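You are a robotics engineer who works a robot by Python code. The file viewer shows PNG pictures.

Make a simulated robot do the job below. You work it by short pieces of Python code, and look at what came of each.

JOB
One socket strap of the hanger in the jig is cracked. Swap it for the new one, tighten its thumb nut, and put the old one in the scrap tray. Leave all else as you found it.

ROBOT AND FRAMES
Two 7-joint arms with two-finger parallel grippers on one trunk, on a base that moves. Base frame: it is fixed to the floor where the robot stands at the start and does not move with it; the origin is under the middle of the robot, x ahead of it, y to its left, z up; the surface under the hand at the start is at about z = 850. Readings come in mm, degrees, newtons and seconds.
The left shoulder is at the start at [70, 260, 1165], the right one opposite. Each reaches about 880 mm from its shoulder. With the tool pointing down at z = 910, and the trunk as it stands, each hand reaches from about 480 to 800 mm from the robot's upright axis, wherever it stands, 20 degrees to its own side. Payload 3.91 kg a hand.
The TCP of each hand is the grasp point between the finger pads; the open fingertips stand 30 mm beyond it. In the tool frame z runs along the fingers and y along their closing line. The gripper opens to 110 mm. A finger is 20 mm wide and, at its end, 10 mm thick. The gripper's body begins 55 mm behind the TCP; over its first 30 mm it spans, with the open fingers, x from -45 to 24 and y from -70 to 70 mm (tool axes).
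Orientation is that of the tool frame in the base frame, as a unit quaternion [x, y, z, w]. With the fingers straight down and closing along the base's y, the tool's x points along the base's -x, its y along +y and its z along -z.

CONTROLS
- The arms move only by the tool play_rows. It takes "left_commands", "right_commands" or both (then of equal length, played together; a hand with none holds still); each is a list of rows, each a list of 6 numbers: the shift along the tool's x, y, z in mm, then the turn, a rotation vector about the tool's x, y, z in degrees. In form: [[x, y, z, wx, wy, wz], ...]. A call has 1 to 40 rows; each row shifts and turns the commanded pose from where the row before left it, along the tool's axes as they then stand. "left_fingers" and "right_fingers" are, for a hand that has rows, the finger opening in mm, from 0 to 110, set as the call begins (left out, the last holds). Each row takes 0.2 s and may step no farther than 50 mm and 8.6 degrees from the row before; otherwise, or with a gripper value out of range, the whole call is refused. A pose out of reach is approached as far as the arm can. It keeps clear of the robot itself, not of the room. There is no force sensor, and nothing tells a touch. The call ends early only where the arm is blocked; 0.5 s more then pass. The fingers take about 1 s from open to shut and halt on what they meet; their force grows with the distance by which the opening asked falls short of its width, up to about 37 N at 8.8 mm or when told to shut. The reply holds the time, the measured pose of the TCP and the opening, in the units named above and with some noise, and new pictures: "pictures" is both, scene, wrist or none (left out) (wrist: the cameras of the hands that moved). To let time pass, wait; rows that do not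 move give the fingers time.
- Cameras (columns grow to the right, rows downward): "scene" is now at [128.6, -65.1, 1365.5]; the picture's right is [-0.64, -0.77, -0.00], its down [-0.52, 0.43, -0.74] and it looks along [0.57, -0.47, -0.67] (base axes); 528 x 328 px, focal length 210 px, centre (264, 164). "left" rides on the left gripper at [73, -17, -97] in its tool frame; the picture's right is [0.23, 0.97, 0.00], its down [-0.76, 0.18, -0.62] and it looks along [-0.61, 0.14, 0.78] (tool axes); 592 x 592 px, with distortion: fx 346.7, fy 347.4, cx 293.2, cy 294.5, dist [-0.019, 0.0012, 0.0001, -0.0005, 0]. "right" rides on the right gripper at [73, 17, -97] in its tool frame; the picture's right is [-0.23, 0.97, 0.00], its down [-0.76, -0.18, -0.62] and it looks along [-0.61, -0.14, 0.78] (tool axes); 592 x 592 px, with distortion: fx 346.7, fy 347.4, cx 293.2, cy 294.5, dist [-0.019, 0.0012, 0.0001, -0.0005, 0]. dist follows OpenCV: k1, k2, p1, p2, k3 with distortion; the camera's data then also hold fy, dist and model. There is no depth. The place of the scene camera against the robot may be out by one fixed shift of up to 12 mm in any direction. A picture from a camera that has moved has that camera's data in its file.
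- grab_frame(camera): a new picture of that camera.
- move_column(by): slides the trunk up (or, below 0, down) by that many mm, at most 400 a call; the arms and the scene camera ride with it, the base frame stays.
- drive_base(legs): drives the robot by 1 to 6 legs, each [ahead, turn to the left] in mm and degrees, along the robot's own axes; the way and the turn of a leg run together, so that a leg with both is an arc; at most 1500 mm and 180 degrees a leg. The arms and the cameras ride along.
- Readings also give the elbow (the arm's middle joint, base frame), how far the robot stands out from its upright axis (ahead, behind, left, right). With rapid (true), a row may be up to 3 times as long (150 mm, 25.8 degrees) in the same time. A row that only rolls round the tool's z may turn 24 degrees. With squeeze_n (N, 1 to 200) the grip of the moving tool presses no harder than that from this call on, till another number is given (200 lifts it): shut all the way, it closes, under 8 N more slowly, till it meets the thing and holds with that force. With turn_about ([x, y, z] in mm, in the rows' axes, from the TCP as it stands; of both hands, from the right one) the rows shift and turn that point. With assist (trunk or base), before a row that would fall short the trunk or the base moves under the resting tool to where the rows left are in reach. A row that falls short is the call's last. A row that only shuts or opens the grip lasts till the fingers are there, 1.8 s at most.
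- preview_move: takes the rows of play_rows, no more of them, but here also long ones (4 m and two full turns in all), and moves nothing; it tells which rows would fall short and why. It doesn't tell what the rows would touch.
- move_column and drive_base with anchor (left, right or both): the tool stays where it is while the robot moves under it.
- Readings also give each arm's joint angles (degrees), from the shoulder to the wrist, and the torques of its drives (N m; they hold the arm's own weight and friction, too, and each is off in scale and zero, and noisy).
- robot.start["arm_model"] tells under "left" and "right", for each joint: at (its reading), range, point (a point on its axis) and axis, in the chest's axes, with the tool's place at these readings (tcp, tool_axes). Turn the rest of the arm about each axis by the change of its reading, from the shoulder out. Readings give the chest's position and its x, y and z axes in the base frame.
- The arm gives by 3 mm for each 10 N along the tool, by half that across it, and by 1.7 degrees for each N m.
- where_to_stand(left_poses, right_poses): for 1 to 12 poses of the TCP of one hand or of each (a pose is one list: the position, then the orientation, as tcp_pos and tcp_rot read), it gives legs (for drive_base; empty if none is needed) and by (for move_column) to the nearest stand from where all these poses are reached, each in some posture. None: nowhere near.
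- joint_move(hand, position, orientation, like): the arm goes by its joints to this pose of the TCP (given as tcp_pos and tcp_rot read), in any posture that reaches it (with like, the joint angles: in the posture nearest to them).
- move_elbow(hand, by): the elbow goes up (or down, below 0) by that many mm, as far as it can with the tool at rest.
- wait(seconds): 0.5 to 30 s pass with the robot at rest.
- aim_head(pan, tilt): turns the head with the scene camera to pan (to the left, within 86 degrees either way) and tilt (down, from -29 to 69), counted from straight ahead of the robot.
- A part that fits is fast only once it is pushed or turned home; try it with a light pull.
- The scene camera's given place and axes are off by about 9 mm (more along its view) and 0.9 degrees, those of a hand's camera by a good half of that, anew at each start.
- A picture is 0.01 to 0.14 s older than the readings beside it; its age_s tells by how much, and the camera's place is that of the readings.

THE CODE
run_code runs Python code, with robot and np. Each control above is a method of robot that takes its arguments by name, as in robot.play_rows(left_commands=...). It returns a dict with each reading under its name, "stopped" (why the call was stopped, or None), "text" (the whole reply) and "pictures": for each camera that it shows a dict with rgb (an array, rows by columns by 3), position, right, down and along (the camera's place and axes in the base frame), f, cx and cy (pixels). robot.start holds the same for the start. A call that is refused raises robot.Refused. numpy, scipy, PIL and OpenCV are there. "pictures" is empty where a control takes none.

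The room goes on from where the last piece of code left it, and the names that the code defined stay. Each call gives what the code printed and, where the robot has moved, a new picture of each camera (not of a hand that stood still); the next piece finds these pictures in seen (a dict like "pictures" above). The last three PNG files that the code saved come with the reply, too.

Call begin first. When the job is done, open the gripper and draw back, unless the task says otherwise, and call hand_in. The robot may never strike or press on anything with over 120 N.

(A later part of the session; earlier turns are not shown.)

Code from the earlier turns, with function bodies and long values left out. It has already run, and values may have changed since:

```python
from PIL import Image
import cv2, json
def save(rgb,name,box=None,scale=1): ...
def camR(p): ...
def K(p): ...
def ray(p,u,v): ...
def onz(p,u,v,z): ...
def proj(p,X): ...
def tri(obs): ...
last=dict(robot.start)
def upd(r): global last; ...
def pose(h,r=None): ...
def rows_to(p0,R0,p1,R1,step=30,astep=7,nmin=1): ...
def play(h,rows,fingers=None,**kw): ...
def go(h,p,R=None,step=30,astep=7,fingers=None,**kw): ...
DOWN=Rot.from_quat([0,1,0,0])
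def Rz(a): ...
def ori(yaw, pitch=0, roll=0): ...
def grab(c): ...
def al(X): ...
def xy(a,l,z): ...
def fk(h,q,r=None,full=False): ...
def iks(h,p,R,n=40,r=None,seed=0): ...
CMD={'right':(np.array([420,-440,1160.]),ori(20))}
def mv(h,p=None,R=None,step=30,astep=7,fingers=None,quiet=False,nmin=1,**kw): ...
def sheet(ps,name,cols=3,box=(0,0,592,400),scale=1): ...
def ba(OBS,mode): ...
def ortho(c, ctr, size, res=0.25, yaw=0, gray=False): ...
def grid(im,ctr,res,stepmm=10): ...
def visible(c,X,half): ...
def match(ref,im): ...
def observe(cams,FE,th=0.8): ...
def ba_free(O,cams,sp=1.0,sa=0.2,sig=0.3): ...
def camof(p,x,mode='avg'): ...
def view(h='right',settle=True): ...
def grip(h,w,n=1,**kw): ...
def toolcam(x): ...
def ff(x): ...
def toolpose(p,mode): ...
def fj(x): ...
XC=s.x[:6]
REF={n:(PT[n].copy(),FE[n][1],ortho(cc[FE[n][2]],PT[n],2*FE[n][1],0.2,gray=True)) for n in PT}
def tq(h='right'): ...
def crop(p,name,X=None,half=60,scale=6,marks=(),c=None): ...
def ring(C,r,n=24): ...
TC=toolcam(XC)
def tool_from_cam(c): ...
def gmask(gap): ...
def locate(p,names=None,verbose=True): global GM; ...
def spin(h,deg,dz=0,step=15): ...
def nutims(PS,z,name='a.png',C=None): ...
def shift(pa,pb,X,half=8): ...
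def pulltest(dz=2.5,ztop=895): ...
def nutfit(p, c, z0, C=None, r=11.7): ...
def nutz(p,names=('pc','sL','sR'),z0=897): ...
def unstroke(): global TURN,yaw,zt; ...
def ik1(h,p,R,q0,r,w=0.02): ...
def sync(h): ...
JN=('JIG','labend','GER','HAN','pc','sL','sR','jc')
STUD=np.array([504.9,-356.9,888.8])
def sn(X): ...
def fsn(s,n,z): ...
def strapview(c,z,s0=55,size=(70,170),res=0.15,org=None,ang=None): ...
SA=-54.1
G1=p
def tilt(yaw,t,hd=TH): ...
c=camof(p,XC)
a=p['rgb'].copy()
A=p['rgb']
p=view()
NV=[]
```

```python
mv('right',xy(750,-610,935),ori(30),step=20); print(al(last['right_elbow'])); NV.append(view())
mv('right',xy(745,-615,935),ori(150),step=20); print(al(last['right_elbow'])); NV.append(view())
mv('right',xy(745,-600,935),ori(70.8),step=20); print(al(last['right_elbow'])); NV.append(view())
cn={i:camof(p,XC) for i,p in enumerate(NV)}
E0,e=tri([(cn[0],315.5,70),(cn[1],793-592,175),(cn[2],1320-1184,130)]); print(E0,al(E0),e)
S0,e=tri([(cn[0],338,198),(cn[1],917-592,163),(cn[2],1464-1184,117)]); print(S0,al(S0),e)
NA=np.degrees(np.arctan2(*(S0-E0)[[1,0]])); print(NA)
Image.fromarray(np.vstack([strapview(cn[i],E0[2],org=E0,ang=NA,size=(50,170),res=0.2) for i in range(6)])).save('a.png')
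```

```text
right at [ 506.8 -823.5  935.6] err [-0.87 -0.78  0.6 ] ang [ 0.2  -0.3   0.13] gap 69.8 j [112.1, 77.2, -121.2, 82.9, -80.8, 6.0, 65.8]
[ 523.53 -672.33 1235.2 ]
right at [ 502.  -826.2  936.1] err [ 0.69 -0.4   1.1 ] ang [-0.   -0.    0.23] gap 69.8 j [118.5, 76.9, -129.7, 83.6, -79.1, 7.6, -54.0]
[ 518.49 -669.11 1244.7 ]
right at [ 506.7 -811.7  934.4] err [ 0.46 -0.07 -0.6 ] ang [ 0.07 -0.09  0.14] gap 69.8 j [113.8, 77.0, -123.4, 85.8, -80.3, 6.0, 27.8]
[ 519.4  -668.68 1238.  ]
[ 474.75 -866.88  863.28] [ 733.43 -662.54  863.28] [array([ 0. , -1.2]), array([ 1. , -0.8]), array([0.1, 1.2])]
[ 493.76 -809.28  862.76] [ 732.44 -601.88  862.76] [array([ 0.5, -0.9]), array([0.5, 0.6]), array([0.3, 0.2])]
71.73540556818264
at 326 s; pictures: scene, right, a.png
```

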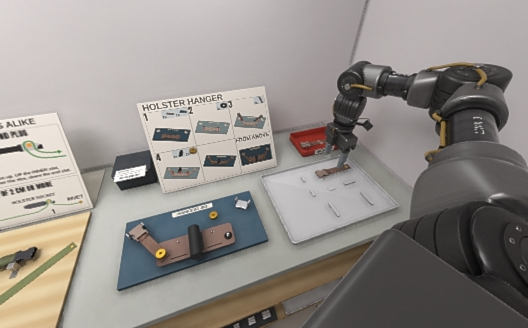

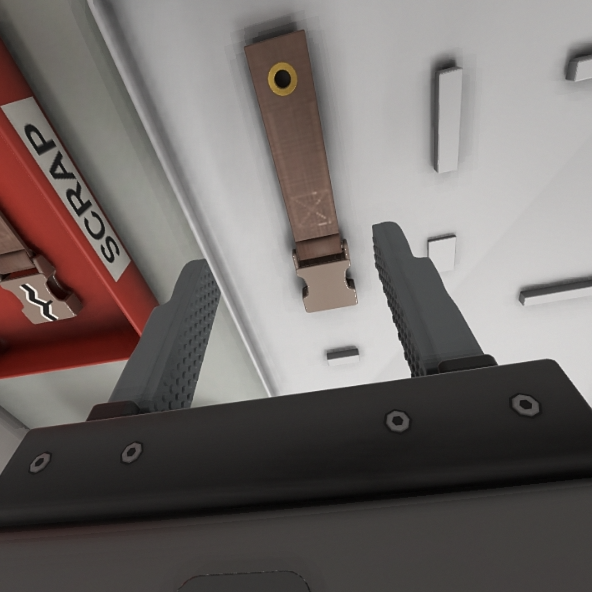

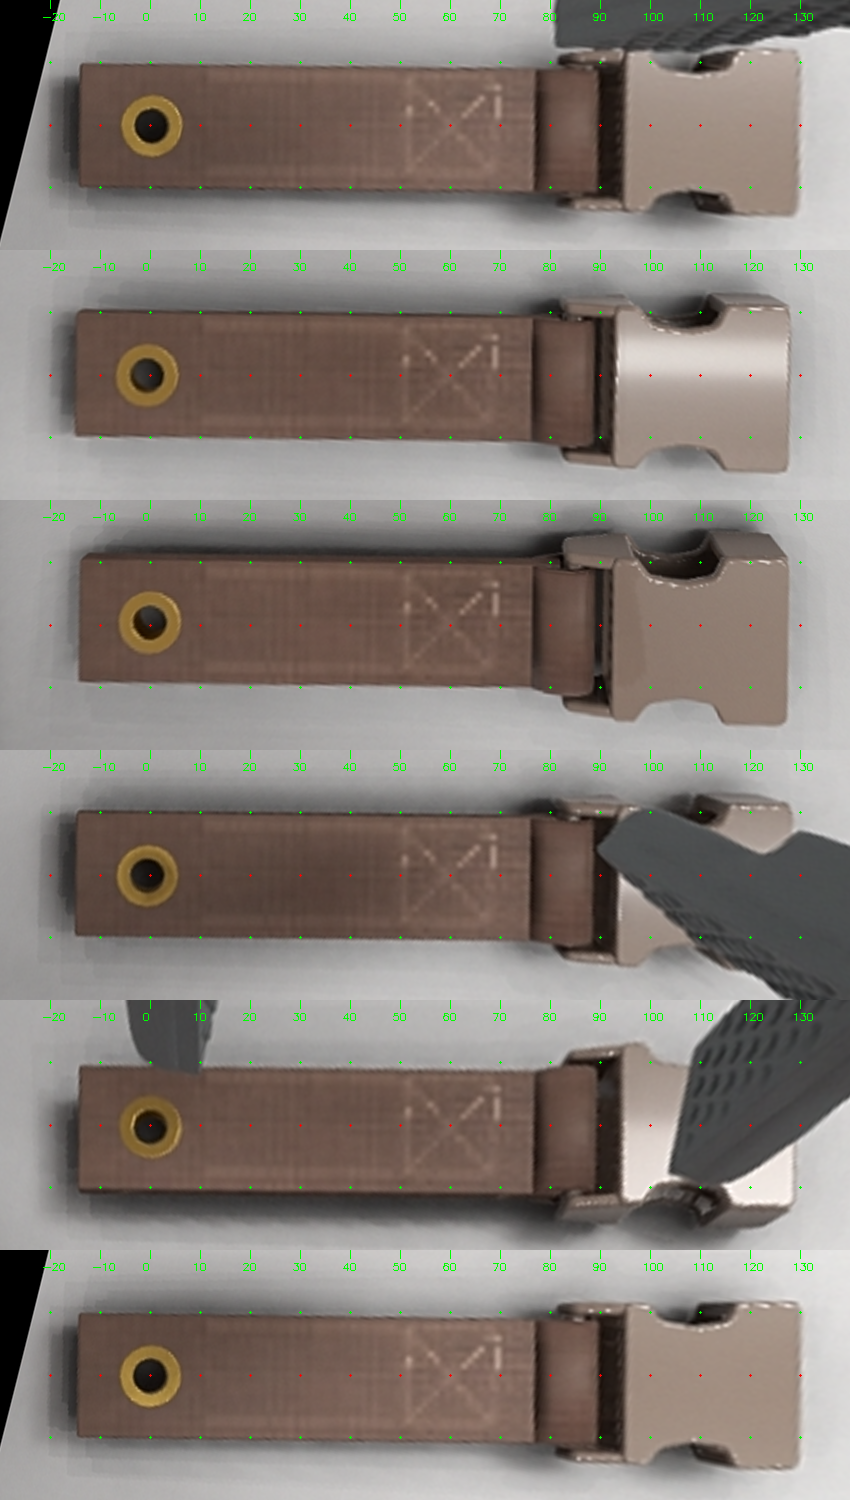

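```python
GM=gmask(70)
un=Rz(71.1).apply([1,0,0])
FEn={'eye':(E0,8,5),'st':(E0+un*60,10,5),'end':(E0-un*10,15,5)}
cN=dict(cn)
for it in range(3):
    On=observe(cN,FEn,0.7)
    cN,PTn,dd=ba_free(On,cn,0.6,0.12,0.3)
    FEn={n:(PTn.get(n,FEn[n][0]),)+FEn[n][1:] for n in FEn}
print(PTn,{n:list(o) for n,o in On.items()})
Image.fromarray(np.vstack([strapview(cN[i],PTn['eye'][2],org=PTn['eye'],ang=71.1,size=(50,170),res=0.2) for i in (1,5)])).save('a.png')
ctr=onz(cN[5],448,120,857); print(ctr,al(ctr))
ims=[grid(ortho(cN[i],ctr*[1,1,0]+[0,0,z],70,0.2),ctr,0.2) for z in (854,) for i in (0,3,4,5)]
Image.fromarray(np.hstack(ims)).save('b.png')
```

```text
px rms 0.05255680459147687
px rms 0.051689530257371726
px rms 0.05201628508712745
{'eye': array([ 474.65, -867.07,  862.98]), 'st': array([ 493.91, -810.37,  862.86])} {'eye': [0, 1, 2, 3, 5], 'st': [0, 1, 2, 3, 4, 5], 'end': []}
[ 419.16 -812.39  857.  ] [ 663.02 -629.35  857.  ]
at 326 s; pictures: a.png, b.png
```

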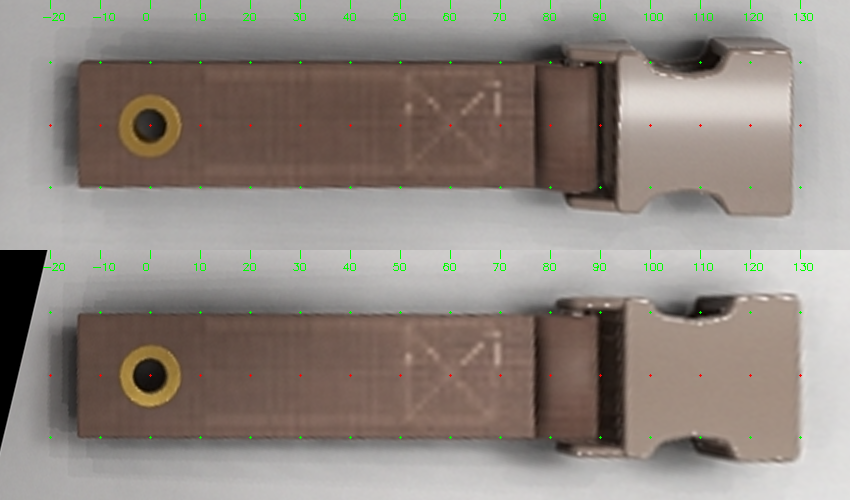

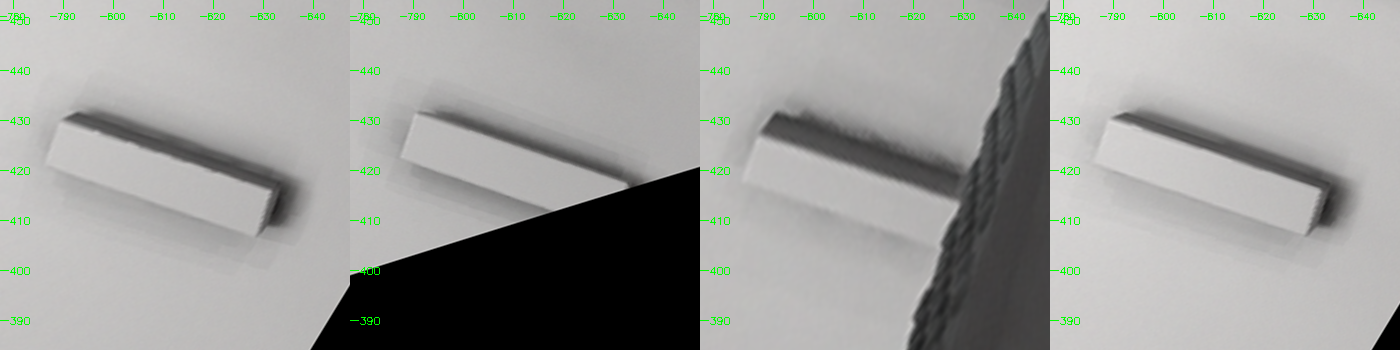

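```python
EN=PTn['eye'].copy()
for n,(X,half,ri) in FEn.items():
    if n in PTn: REF['n_'+n]=(PTn[n],half if n=='eye' else 7,ortho(cN[ri],PTn[n],2*(half if n=='eye' else 7),0.2,gray=True))
GP=EN+un*62.2
mv('right',[GP[0],GP[1],905],ori(71.1),step=10,fingers=44)
p=view(); locate(p,('n_eye','n_st'))
mv('right',[GP[0],GP[1],890],step=5)
p=view(); locate(p,('n_eye','n_st')); print(GP, tq())
Image.fromarray(strapview(p['c'],EN[2],org=EN,ang=71.1)).save('a.png')
```

```text
right at [ 494.3 -808.8  906.5] err [-0.5  -0.58  1.5 ] ang [ 0.    0.   -0.06] gap 43.7 j [110.0, 78.5, -123.8, 88.1, -76.1, 4.5, 28.9]
vis [ 494.03 -808.39  905.87] tip [ 494.02 -808.39  875.87] vis-cmd [-0.77 -0.18  0.87] [0.02 0.03 0.01] tcp [ 494.3 -808.9  906.2] {'n_eye': 0.0, 'n_st': 0.0}
right at [ 494.6 -809.8  892.1] err [-0.2  -1.58  2.1 ] ang [0.09 0.07 0.1 ] gap 43.7 j [107.5, 78.0, -124.2, 87.4, -73.2, 4.4, 28.8]
vis [ 494.67 -808.86  890.79] tip [ 494.67 -808.82  860.79] vis-cmd [-0.13 -0.64  0.79] [0.07 0.01 0.04] tcp [ 494.8 -809.9  891.8] {'n_eye': 0.0, 'n_st': 0.0}
[ 494.8  -808.22  862.98] [11.04 -5.64  6.99  0.54 -0.18 -0.27 -0.11]
at 330 s; pictures: scene, right, a.png
```

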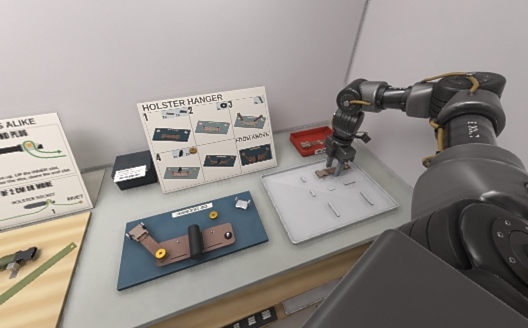

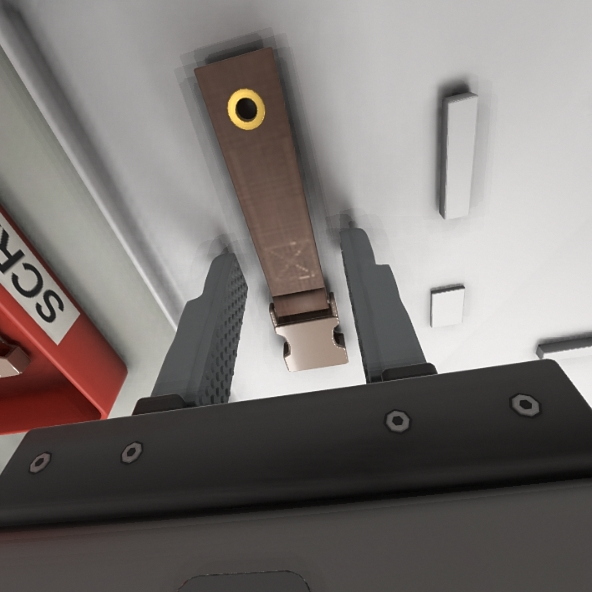

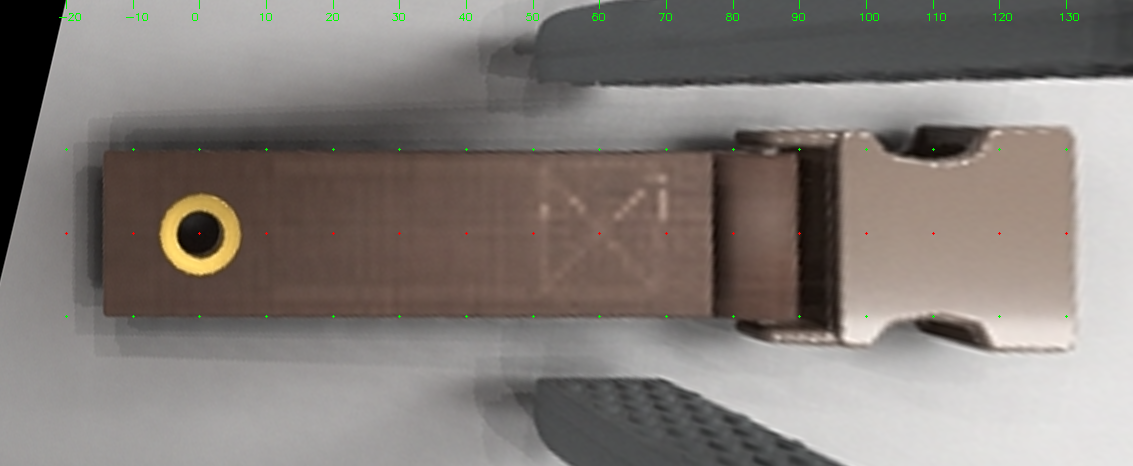

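```python
mv('right',CMD['right'][0]+[0.1,0.3,-4.0],step=2)
p=view(); locate(p,('n_eye','n_st')); print(tq())
grip('right',0,squeeze_n=25)
N1=view(); locate(N1,('n_eye','n_st')); print(tq())
ims=[N1]
for k in range(2):
    mv('right',CMD['right'][0]+[0,0,6],step=3); p=view(); ims.append(p); print(p['gap'])
sheet([G1]+ims,'a.png',4,(150,20,400,400),1.7)
```

```text
right at [ 494.3 -809.6  887.1] err [-0.6  -1.68  1.1 ] ang [-0.07  0.09 -0.06] gap 43.7 j [106.8, 78.0, -124.3, 87.4, -72.5, 4.3, 28.9]
vis [ 494.29 -808.38  886.88] tip [ 494.22 -808.34  856.88] vis-cmd [-0.61 -0.46  0.88] [0.06 0.15 0.02] tcp [ 494.3 -809.6  887.1] {'n_eye': 0.0, 'n_st': 0.0}
[11.39 -5.    7.3   0.45 -0.07 -0.27 -0.1 ]
gap 24.3 [493.9, -809.5, 887.2]
vis [ 495.14 -808.73  887.  ] tip [ 495.1  -808.71  857.  ] vis-cmd [ 0.24 -0.81  1.  ] [0.05 0.08 0.05] tcp [ 494.  -809.6  887.2] {'n_eye': 0.1, 'n_st': 0.1}
[10.7  -5.63  6.85  0.35 -0.11 -0.22 -0.14]
right at [ 495.  -809.   892.7] err [ 0.1  -1.08  0.7 ] ang [0.19 0.13 0.1 ] gap 23.9 j [107.6, 78.2, -123.7, 87.7, -73.8, 4.3, 28.9]
23.9
right at [ 493.6 -808.9  899.6] err [-1.3  -0.98  1.6 ] ang [ 0.16 -0.03  0.1 ] gap 23.9 j [108.4, 78.4, -123.2, 88.0, -75.0, 4.3, 28.9]
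23.9
at 335 s; pictures: scene, right, a.png
```

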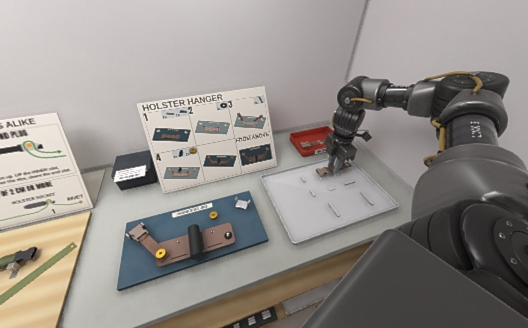

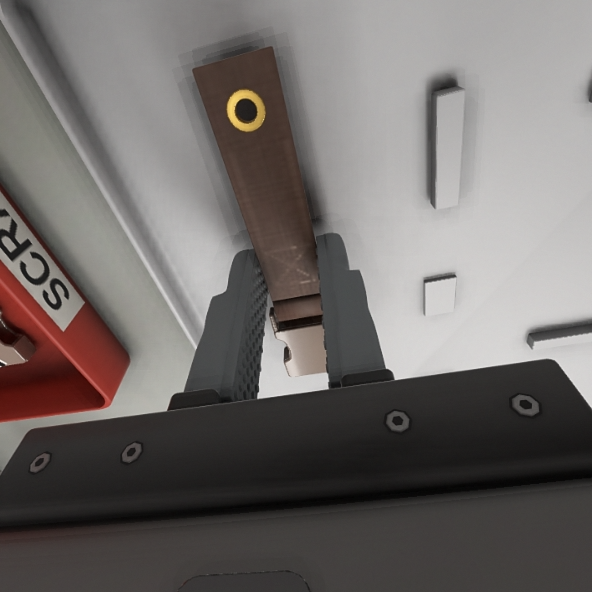

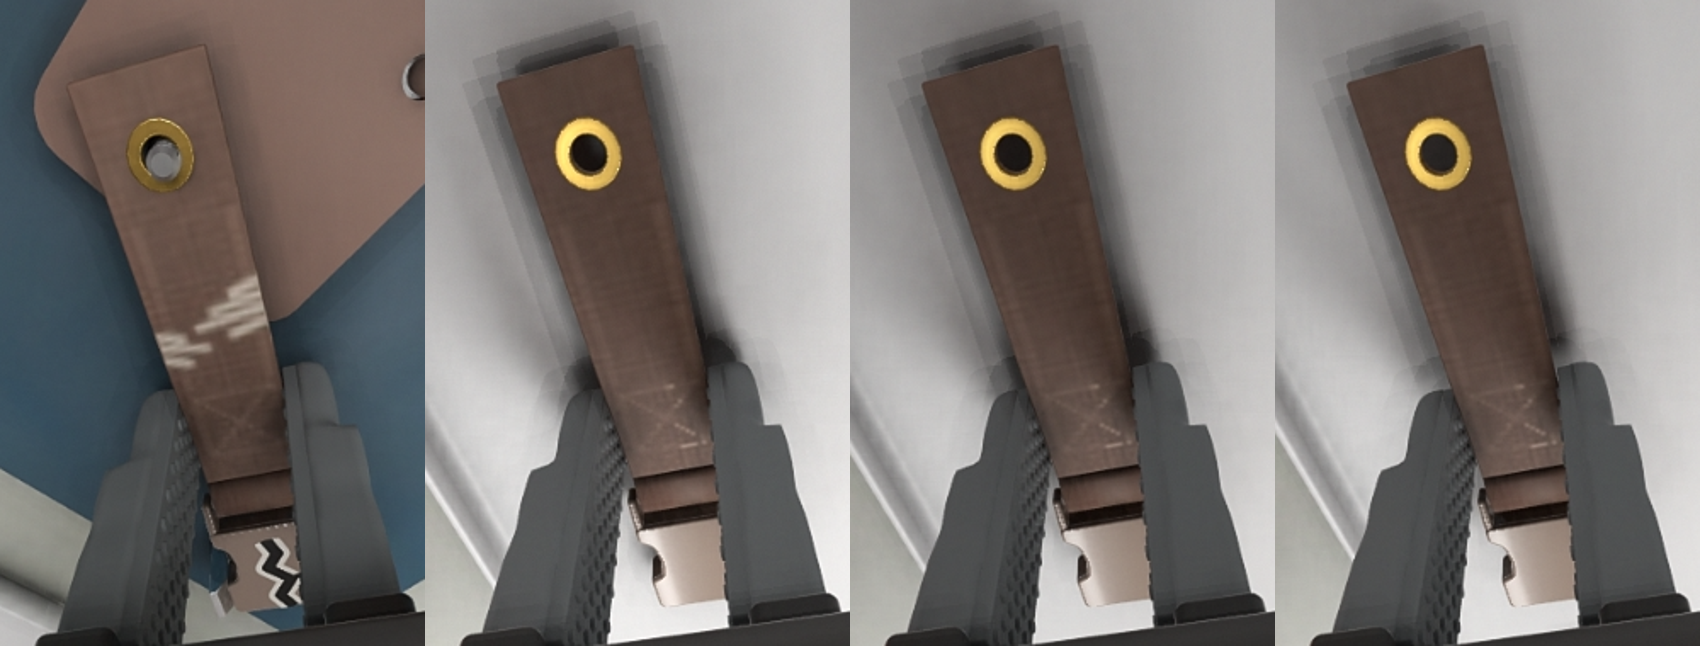

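```python
mv('right',CMD['right'][0]+[0,0,62],step=10)
mv('right',[530,-500,962],step=20)
spin('right',305.9-71.1,step=12)
mv('right',fsn(85,-22,945),ori(SA),step=15)
p=view(); locate(p,JN); print(p['gap'],sn(p['vt']))
ctr=np.array([STUD[0],STUD[1],888.8])
im=grid(ortho(p['c'],ctr,50,0.07),ctr,0.07,5); cv2.drawMarker(im,(im.shape[1]//2,im.shape[0]//2),(255,0,0),markerSize=10); Image.fromarray(im).save('a.png')
```

```text
right at [ 494.2 -809.5  961.9] err [-0.7  -1.58  1.9 ] ang [0.19 0.13 0.1 ] gap 23.9 j [122.2, 78.5, -127.2, 89.1, -84.7, 6.3, 28.7]
right at [ 527.4 -499.8  963.2] err [-2.6  0.2  1.2] ang [0.03 0.16 0.1 ] gap 23.9 j [112.5, 47.6, -119.4, 123.7, -71.4, 5.8, 93.0]
right at [ 534.2 -439.8  945.8] err [-2.72 -1.15  0.8 ] ang [-0.1   0.31  0.1 ] gap 23.9 j [112.7, 35.9, -124.5, 122.9, -63.2, 4.8, -132.5]
vis [ 533.58 -438.39  946.57] tip [ 533.5  -438.42  916.57] vis-cmd [-3.34  0.27  1.57] [-0.06  0.15  0.02] tcp [ 532.8 -438.6  947. ] {'JIG': 0.1, 'labend': 0.1, 'jc': 0.1}
23.9 [ 82.83 -24.55 946.57]
at 347 s; pictures: scene, right, a.png
```

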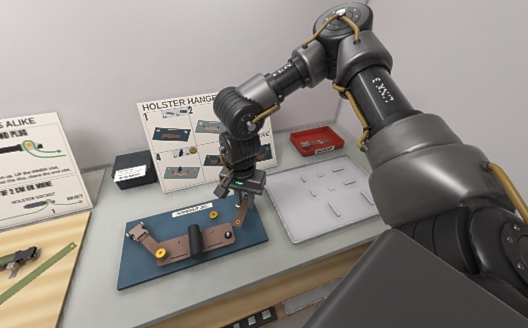

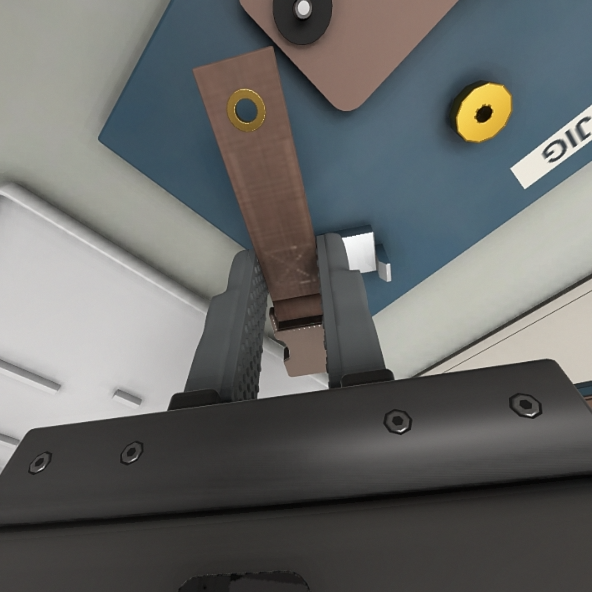

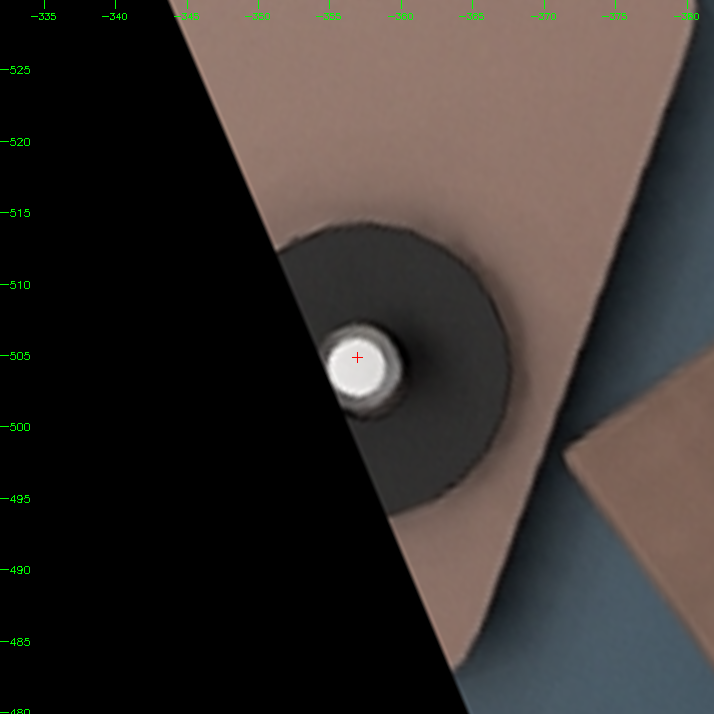

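```python
def circ(im,r_in,r_out,res,sign=1,search=None):
    # best centre of a disc (sign=+1 bright disc) in a float image
    n=int(r_out/res)+1; k=np.hypot(*(np.mgrid[:2*n+1,:2*n+1]-float(n)))*res
    a=(k<r_in)&(k>r_in*0.45); b=(k>r_in)&(k<r_out)
    T=(sign*(a/a.sum()-b/b.sum())).astype(np.float32)
    m=cv2.matchTemplate(im.astype(np.float32),T,cv2.TM_CCORR); _,mx,_,(j,i)=cv2.minMaxLoc(m)
    h,w=im.shape; return np.array([-(i+n-(h-1)/2)*res,-(j+n-(w-1)/2)*res,0]),mx
def eye_tool(p,zt=23.7):
    c=dict(p); 
    for k in ('position','right','down','along'): c[k]=TC[k]
    ctr=np.array([62,0,zt]); im=ortho(c,ctr,24,0.05).astype(float); d,mx=circ(im[...,0]+im[...,1]-2*im[...,2],6.1,7.3,0.05); return ctr+d
def align(p,name='a.png'):
    c=locate(p,JN); e=p['vt']+p['vR'].apply(eye_tool(p))
    ctr=np.array([e[0],e[1],888.8]); im=ortho(c,ctr,16,0.025)
    im=np.ascontiguousarray(im); h=im.shape[0]
    cv2.drawMarker(im,(h//2,h//2),(255,0,0),markerSize=14); cv2.circle(im,(h//2,h//2),int(2.1/0.025),(0,255,0),1)
    im=grid(im,ctr,0.025,2)
    print('eye',e,'eye-STUD',e-STUD,'yaw',np.degrees((p['vR']*DOWN.inv()).as_rotvec()),'sn',sn(p['vt']))
    return im
print(eye_tool(p),eye_tool(G1,22.2))
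STUD=np.array([504.5,-356.9,888.8])
OFF=np.array([2.6,-0.2,-1.0])
mv('right',fsn(62,0,930)+OFF,step=10)
mv('right',fsn(62,0,919)+OFF,step=4)
p=view(); Image.fromarray(align(p)).save('a.png')
```

```text
[61.92  0.48 23.7 ] [62.02  0.08 22.2 ]
right at [ 539.4 -407.8  930.5] err [-4.06 -0.48  1.5 ] ang [-0.1   0.31  0.1 ] gap 23.9 j [109.3, 30.9, -123.2, 120.3, -62.2, 3.3, -129.6]
right at [ 540.6 -407.3  920. ] err [-2.86  0.02  2.  ] ang [-0.1   0.31  0.1 ] gap 23.9 j [107.8, 30.7, -123.5, 119.7, -61.8, 2.1, -130.1]
vis [ 540.25 -407.57  919.35] tip [ 540.05 -407.64  889.35] vis-cmd [-3.21 -0.25  1.35] [-0.12  0.38 -0.14] tcp [ 540.5 -407.2  920.1] {'JIG': 0.1, 'labend': 0.2, 'jc': 0.2, 'pc': 0.3}
eye [ 504.28 -357.1   895.78] eye-STUD [-0.22 -0.2   6.98] yaw [ -0.3    0.3  -54.24] sn [ 62.01  -0.76 919.35]
at 350 s; pictures: scene, right, a.png
```

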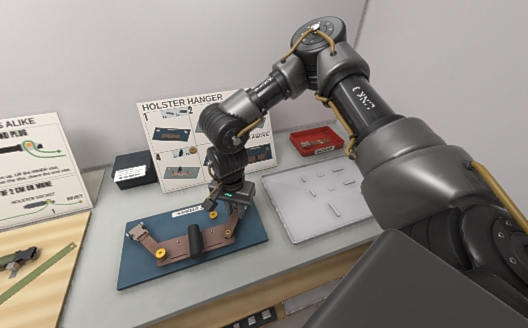

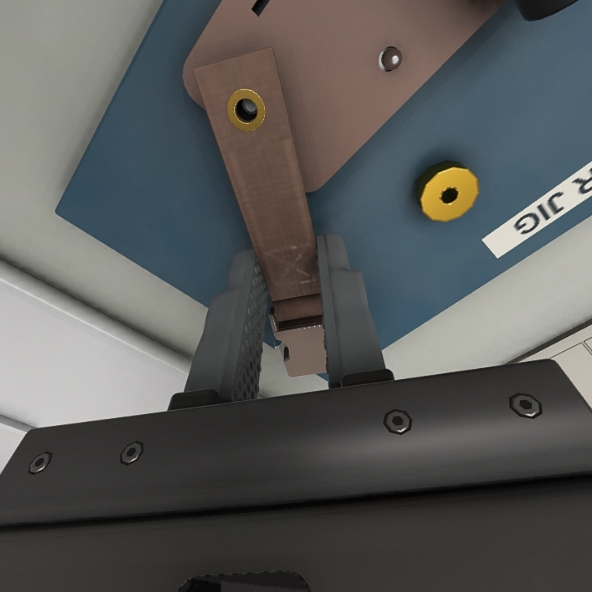

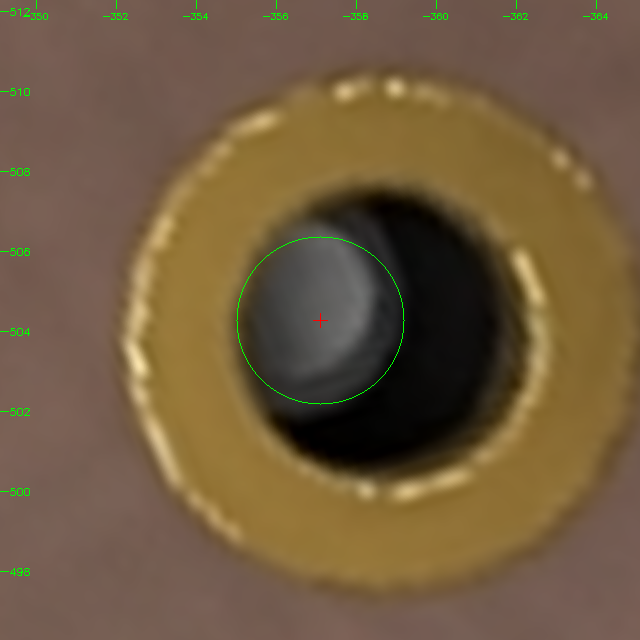

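```python
mv('right',CMD['right'][0]+[0.5,0.6,-3.3],ori(SA+0.15),step=2)
p=view(); Image.fromarray(align(p)).save('a.png')
```

```text
right at [ 540.3 -407.1  917.4] err [-3.66 -0.38  2.7 ] ang [-0.1   0.31 -0.05] gap 23.9 j [107.5, 30.7, -123.6, 119.4, -61.7, 1.8, -130.3]
vis [ 540.61 -407.56  916.72] tip [ 540.42 -407.65  886.72] vis-cmd [-3.34 -0.83  2.02] [-0.18  0.37 -0.3 ] tcp [ 540.1 -407.1  917.5] {'JIG': 0.1, 'labend': 0.2, 'jc': 0.3, 'pc': 0.3}
eye [ 504.66 -357.1   893.1 ] eye-STUD [ 0.16 -0.2   4.3 ] yaw [ -0.35   0.26 -54.24] sn [ 62.21  -0.45 916.72]
at 351 s; pictures: scene, a.png
```

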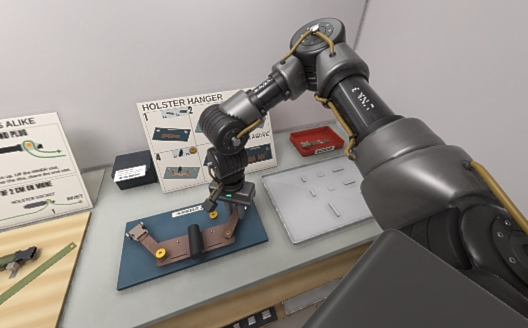

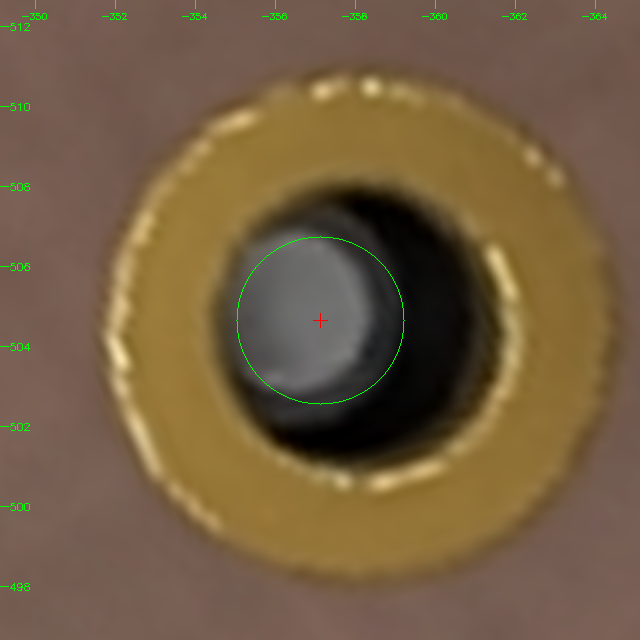

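```python
mv('right',CMD['right'][0]+[0.2,0.8,-1],step=2)
p=view(); A=align(p)
mv('right',CMD['right'][0]+[0,0,-3.5],step=1.5)
p=view(); B=align(p); print(tq()); Image.fromarray(np.hstack([A,B])).save('a.png')
```

```text
right at [ 541.3 -406.6  914.9] err [-2.86 -0.68  1.2 ] ang [-0.1   0.31 -0.05] gap 23.9 j [107.3, 30.5, -123.6, 119.2, -61.6, 1.7, -130.3]
vis [ 540.81 -406.37  915.27] tip [ 540.61 -406.44  885.27] vis-cmd [-3.34 -0.44  1.57] [-0.14  0.39 -0.31] tcp [ 540.6 -408.   915.5] {'JIG': 0.1, 'labend': 0.2, 'jc': 0.3, 'pc': 0.4}
eye [ 504.87 -355.88  891.69] eye-STUD [0.37 1.02 2.89] yaw [ -0.31   0.29 -54.26] sn [ 61.36   0.41 915.27]
right at [ 541.1 -406.2  910.8] err [-3.06 -0.28  0.6 ] ang [-0.1   0.31 -0.05] gap 23.9 j [106.8, 30.4, -123.7, 119.0, -61.4, 1.3, -130.4]
vis [ 540.69 -405.98  911.47] tip [ 540.49 -406.07  881.47] vis-cmd [-3.46 -0.05  1.27] [-0.18  0.39 -0.33] tcp [ 540.7 -406.1  911.3] {'JIG': 0.1, 'labend': 0.2, 'jc': 0.2, 'pc': 0.3}
eye [ 504.76 -355.5   887.86] eye-STUD [ 0.26  1.4  -0.94] yaw [ -0.34   0.28 -54.28] sn [ 60.98   0.54 911.47]
[18.36 -1.45  6.78  0.63 -0.07 -0.3  -0.1 ]
at 354 s; pictures: scene, right, a.png
```

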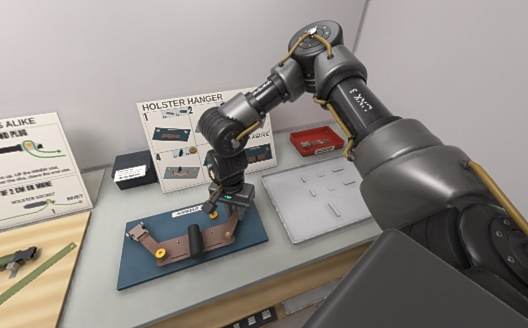

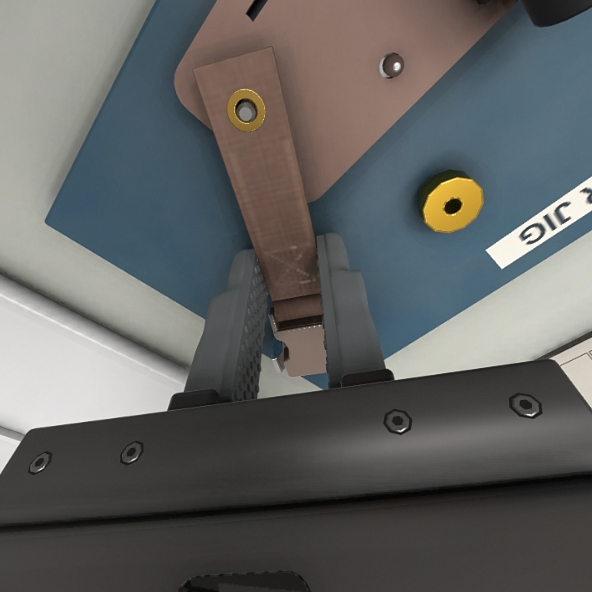

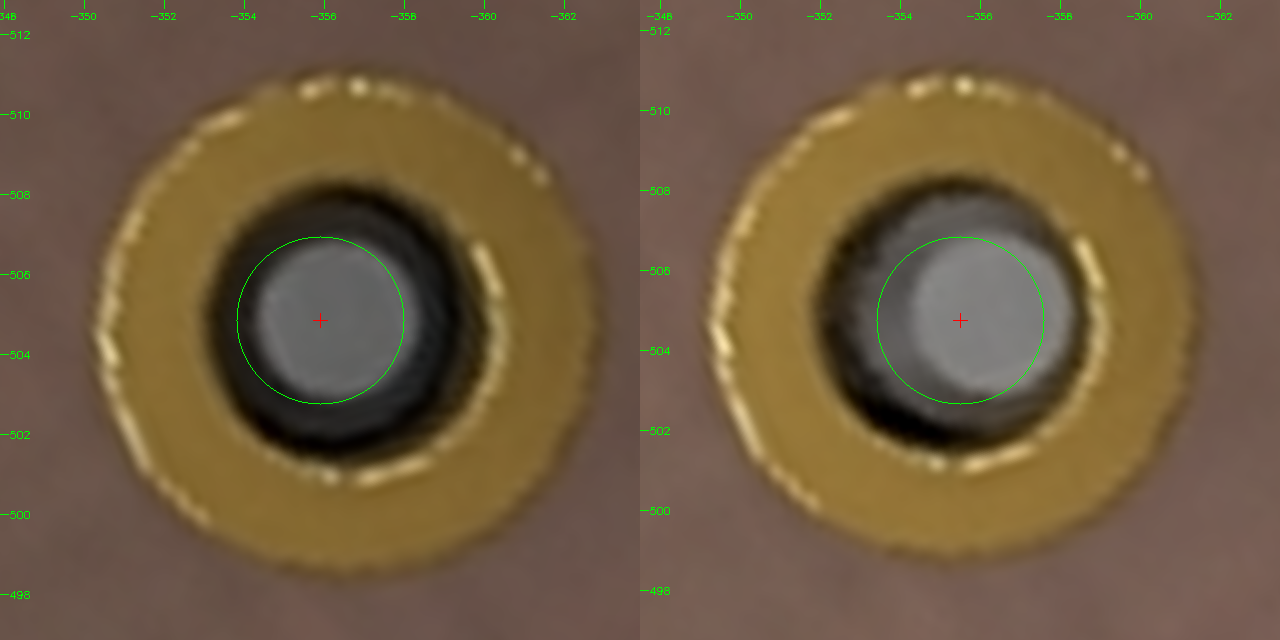

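```python
mv('right',CMD['right'][0]+[0.1,-0.6,-3],step=1.5)
p=view(); A=align(p); print(tq())
mv('right',CMD['right'][0]+[0,0,-2.3],step=1.2)
p=view(); B=align(p); print(tq()); Image.fromarray(np.hstack([A,B])).save('a.png')
sheet([G1,p],'b.png',2,(150,20,420,400),2.4)
```

```text
right at [ 539.9 -406.5  908.6] err [-4.36  0.02  1.4 ] ang [-0.1   0.31 -0.05] gap 23.9 j [106.3, 30.3, -123.8, 118.8, -61.3, 0.9, -130.5]
vis [ 540.9  -406.05  908.41] tip [ 540.73 -406.14  878.41] vis-cmd [-3.35  0.47  1.21] [-0.17  0.34 -0.32] tcp [ 540.  -406.5  908.6] {'JIG': 0.1, 'labend': 0.2, 'jc': 0.3, 'pc': 0.4}
eye [ 504.98 -355.58  884.77] eye-STUD [ 0.48  1.32 -4.03] yaw [ -0.32   0.23 -54.27] sn [ 61.16   0.67 908.41]
[18.98 -0.72  6.42  0.66 -0.07 -0.27 -0.12]
right at [ 541.  -407.1  907.2] err [-3.26 -0.58  2.3 ] ang [-0.15  0.21 -0.05] gap 23.9 j [106.1, 30.4, -123.9, 118.9, -61.2, 0.5, -130.6]
vis [ 540.43 -406.83  906.68] tip [ 540.25 -406.91  876.68] vis-cmd [-3.82 -0.31  1.78] [-0.15  0.34 -0.33] tcp [ 541.  -407.1  907.1] {'JIG': 0.1, 'labend': 0.2, 'jc': 0.2, 'pc': 0.3}
eye [ 504.57 -356.31  883.07] eye-STUD [ 0.07  0.59 -5.73] yaw [ -0.29   0.24 -54.28] sn [ 61.51  -0.17 906.68]
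[19.01 -0.59  5.9   0.9  -0.14 -0.24 -0.13]
at 356 s; pictures: scene, right, a.png, b.png
```

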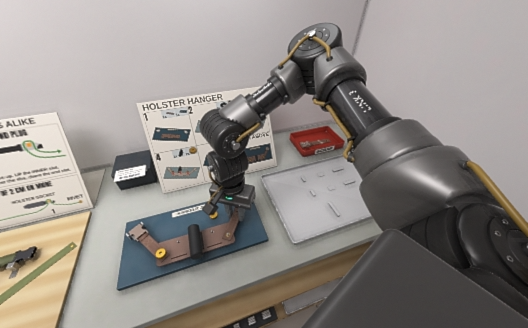

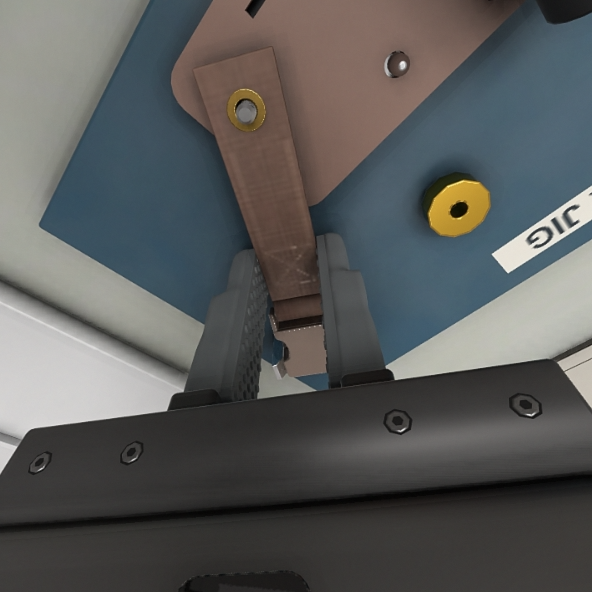

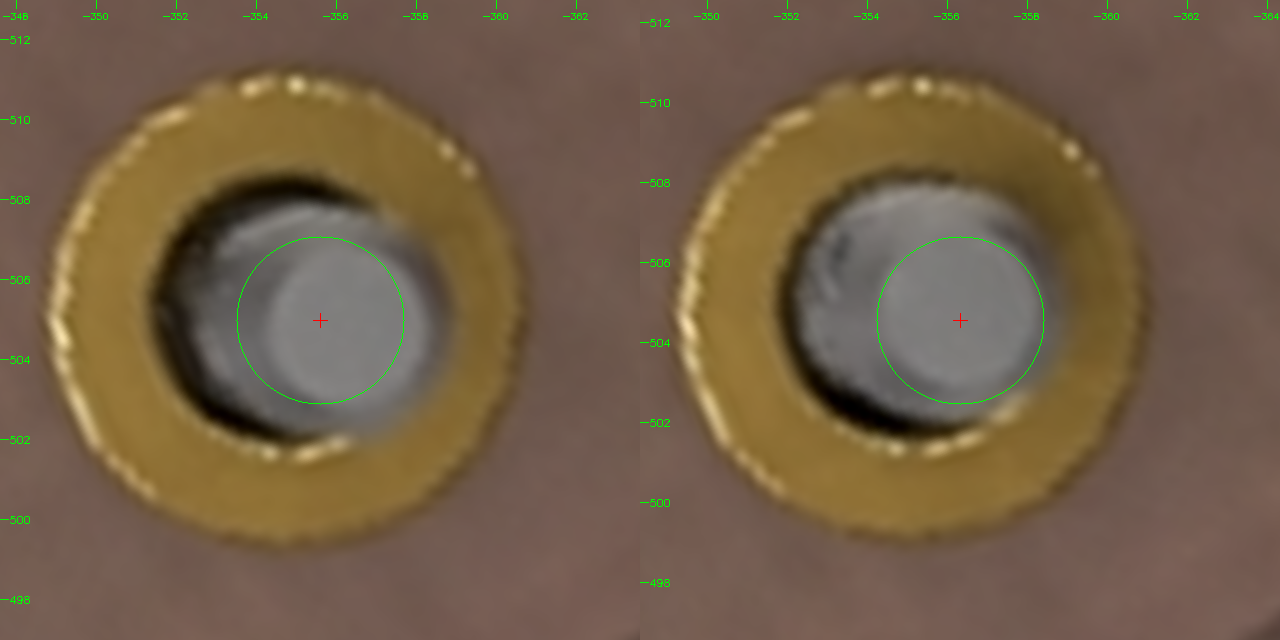

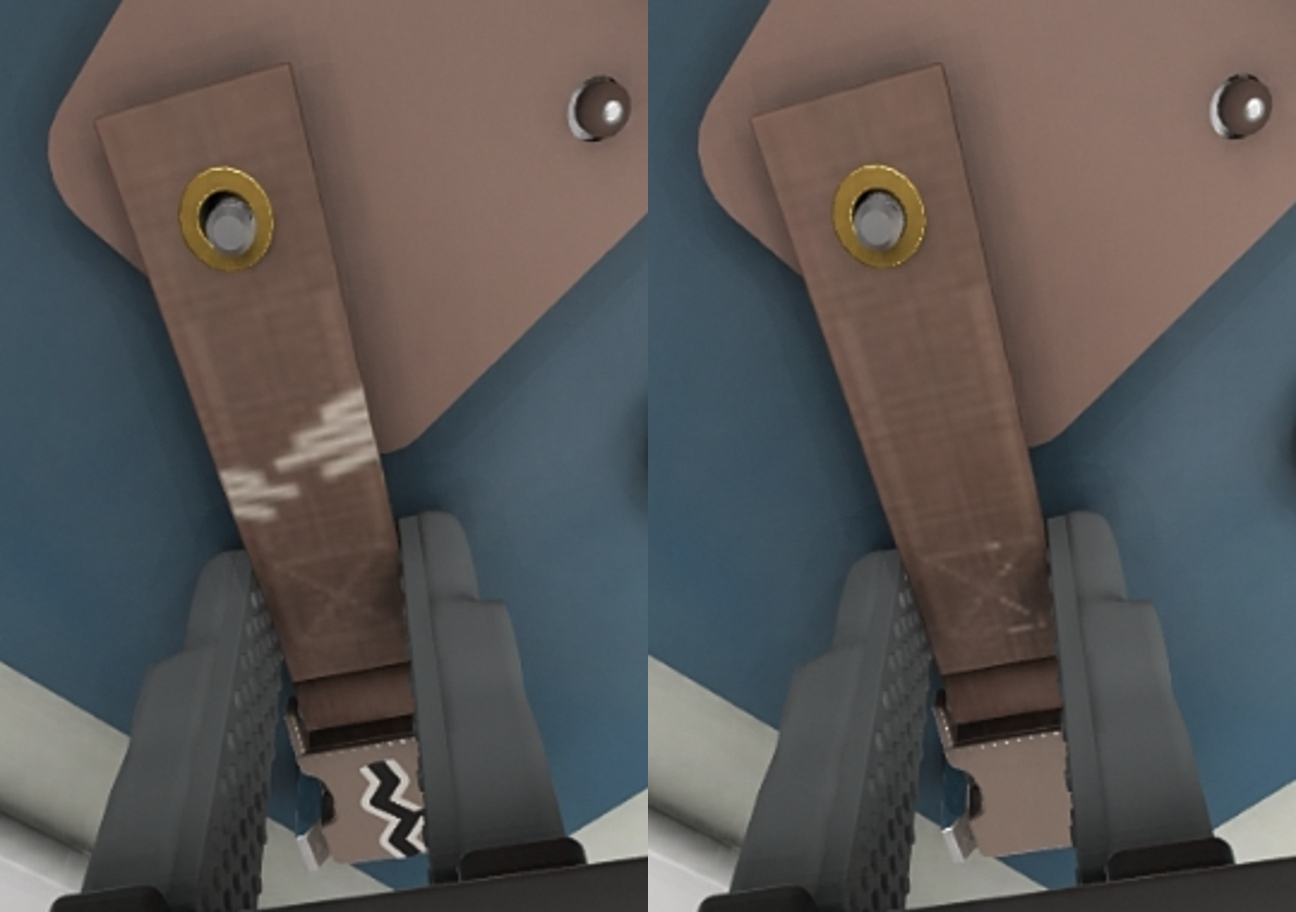

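```python
mv('right',CMD['right'][0]+[0,0,-0.7])
grip('right',40); p=view(); locate(p,JN); R1=p
mv('right',CMD['right'][0]+[0,0,45],step=8)
CMD['right']=(CMD['right'][0]+[-3.2,-0.3,1.4],CMD['right'][1])
p=view(); locate(p,JN); R2=p
mv('right',[560,-385,950],ori(215),step=15,fingers=70); p=view(); locate(p,JN); R3=p
mv('right',[560,-385,945],ori(112.5),step=15); p=view(); locate(p,JN); R4=p
mv('right',[570,-385,945],ori(22.5),step=15); p=view(); locate(p,JN); R5=p
Image.fromarray(np.vstack([strapview(q['c'],882.3,size=(60,170),res=0.2) for q in (R1,R3,R4,R5)])).save('a.png')
N0=np.array([590.4,-357.8,877.5])
ims=[grid(ortho(q['c'],N0,40,0.1),N0,0.1,5) for q in (R2,R3,R4,R5)]
for im in ims: cv2.circle(im,(200,200),120,(255,0,0),1); cv2.drawMarker(im,(200,200),(255,0,0))
Image.fromarray(np.hstack(ims)).save('b.png')
print(tri([(q['c'],*proj(q['c'],nutfit(q,q['c'],877.5,N0))[0]) for q in (R2,R3,R4,R5)]))
```

```text
right at [ 541.4 -407.3  907.1] err [-2.86 -0.78  2.9 ] ang [-0.15  0.21 -0.05] gap 23.9 j [106.1, 30.4, -123.9, 118.7, -61.2, 0.6, -130.8]
gap 39.9 [541.1, -407.6, 905.3]
vis [ 540.71 -407.03  905.43] tip [ 540.61 -407.14  875.43] vis-cmd [-3.54 -0.51  1.23] [-0.2   0.21 -0.29] tcp [ 541.1 -407.5  905.5] {'JIG': 0.0, 'labend': 0.2, 'jc': 0.5, 'pc': 0.8}
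right at [ 541.4 -407.1  949.6] err [-2.86 -0.58  0.4 ] ang [-0.05  0.15 -0.05] gap 39.9 j [112.0, 31.0, -122.5, 120.9, -63.0, 6.1, -129.1]
vis [ 541.14 -406.52  950.18] tip [ 541.05 -406.6   920.18] vis-cmd [ 0.09  0.3  -0.42] [-0.15  0.18 -0.21] tcp [ 541.4 -407.1  949.4] {'JIG': 0.2, 'labend': 0.3, 'GER': 0.2, 'jc': 0.4, 'pc': 0.9}
right at [ 561.4 -384.4  951.4] err [1.4 0.6 1.4] ang [0.07 0.14 0.02] gap 70.1 j [107.7, 28.7, -116.6, 115.3, -67.4, 6.9, -39.8]
vis [ 560.6  -384.65  950.59] tip [ 560.49 -384.65  920.59] vis-cmd [0.6  0.35 0.59] [-0.    0.22  0.11] tcp [ 561.3 -384.3  951.4] {'labend': 0.2, 'jc': 0.7, 'sL': 0.7}
right at [ 559.2 -385.6  945.6] err [-0.8 -0.6  0.6] ang [-0.03  0.16  0.25] gap 70.1 j [106.2, 29.1, -115.0, 115.3, -68.8, 5.9, 62.4]
vis [ 559.79 -385.02  945.44] tip [ 559.62 -385.03  915.44] vis-cmd [-0.21 -0.02  0.44] [-0.03  0.31  0.34] tcp [ 559.1 -385.2  945.7] {'JIG': 0.2, 'labend': 0.1, 'GER': 0.1, 'jc': 0.5, 'sL': 1.1, 'sR': 0.9}
right at [ 570.2 -384.1  945.9] err [0.2 0.9 0.9] ang [-0.04  0.22  0.34] gap 70.1 j [104.9, 28.9, -113.2, 112.7, -70.6, 6.2, 150.5]
vis [ 570.61 -384.36  945.31] tip [ 570.48 -384.35  915.31] vis-cmd [0.61 0.64 0.31] [0.02 0.25 0.08] tcp [ 570.4 -384.2  945.7] {'JIG': 0.2, 'labend': 0.2, 'GER': 0.2, 'sL': 0.4, 'sR': 0.2}
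(array([ 591.31, -358.68,  877.11]), [array([0.3, 0.1]), array([ 0.4, -1. ]), array([1.2, 0.5]), array([-0.4,  0.1])])
at 372 s; pictures: scene, right, a.png, b.png
```

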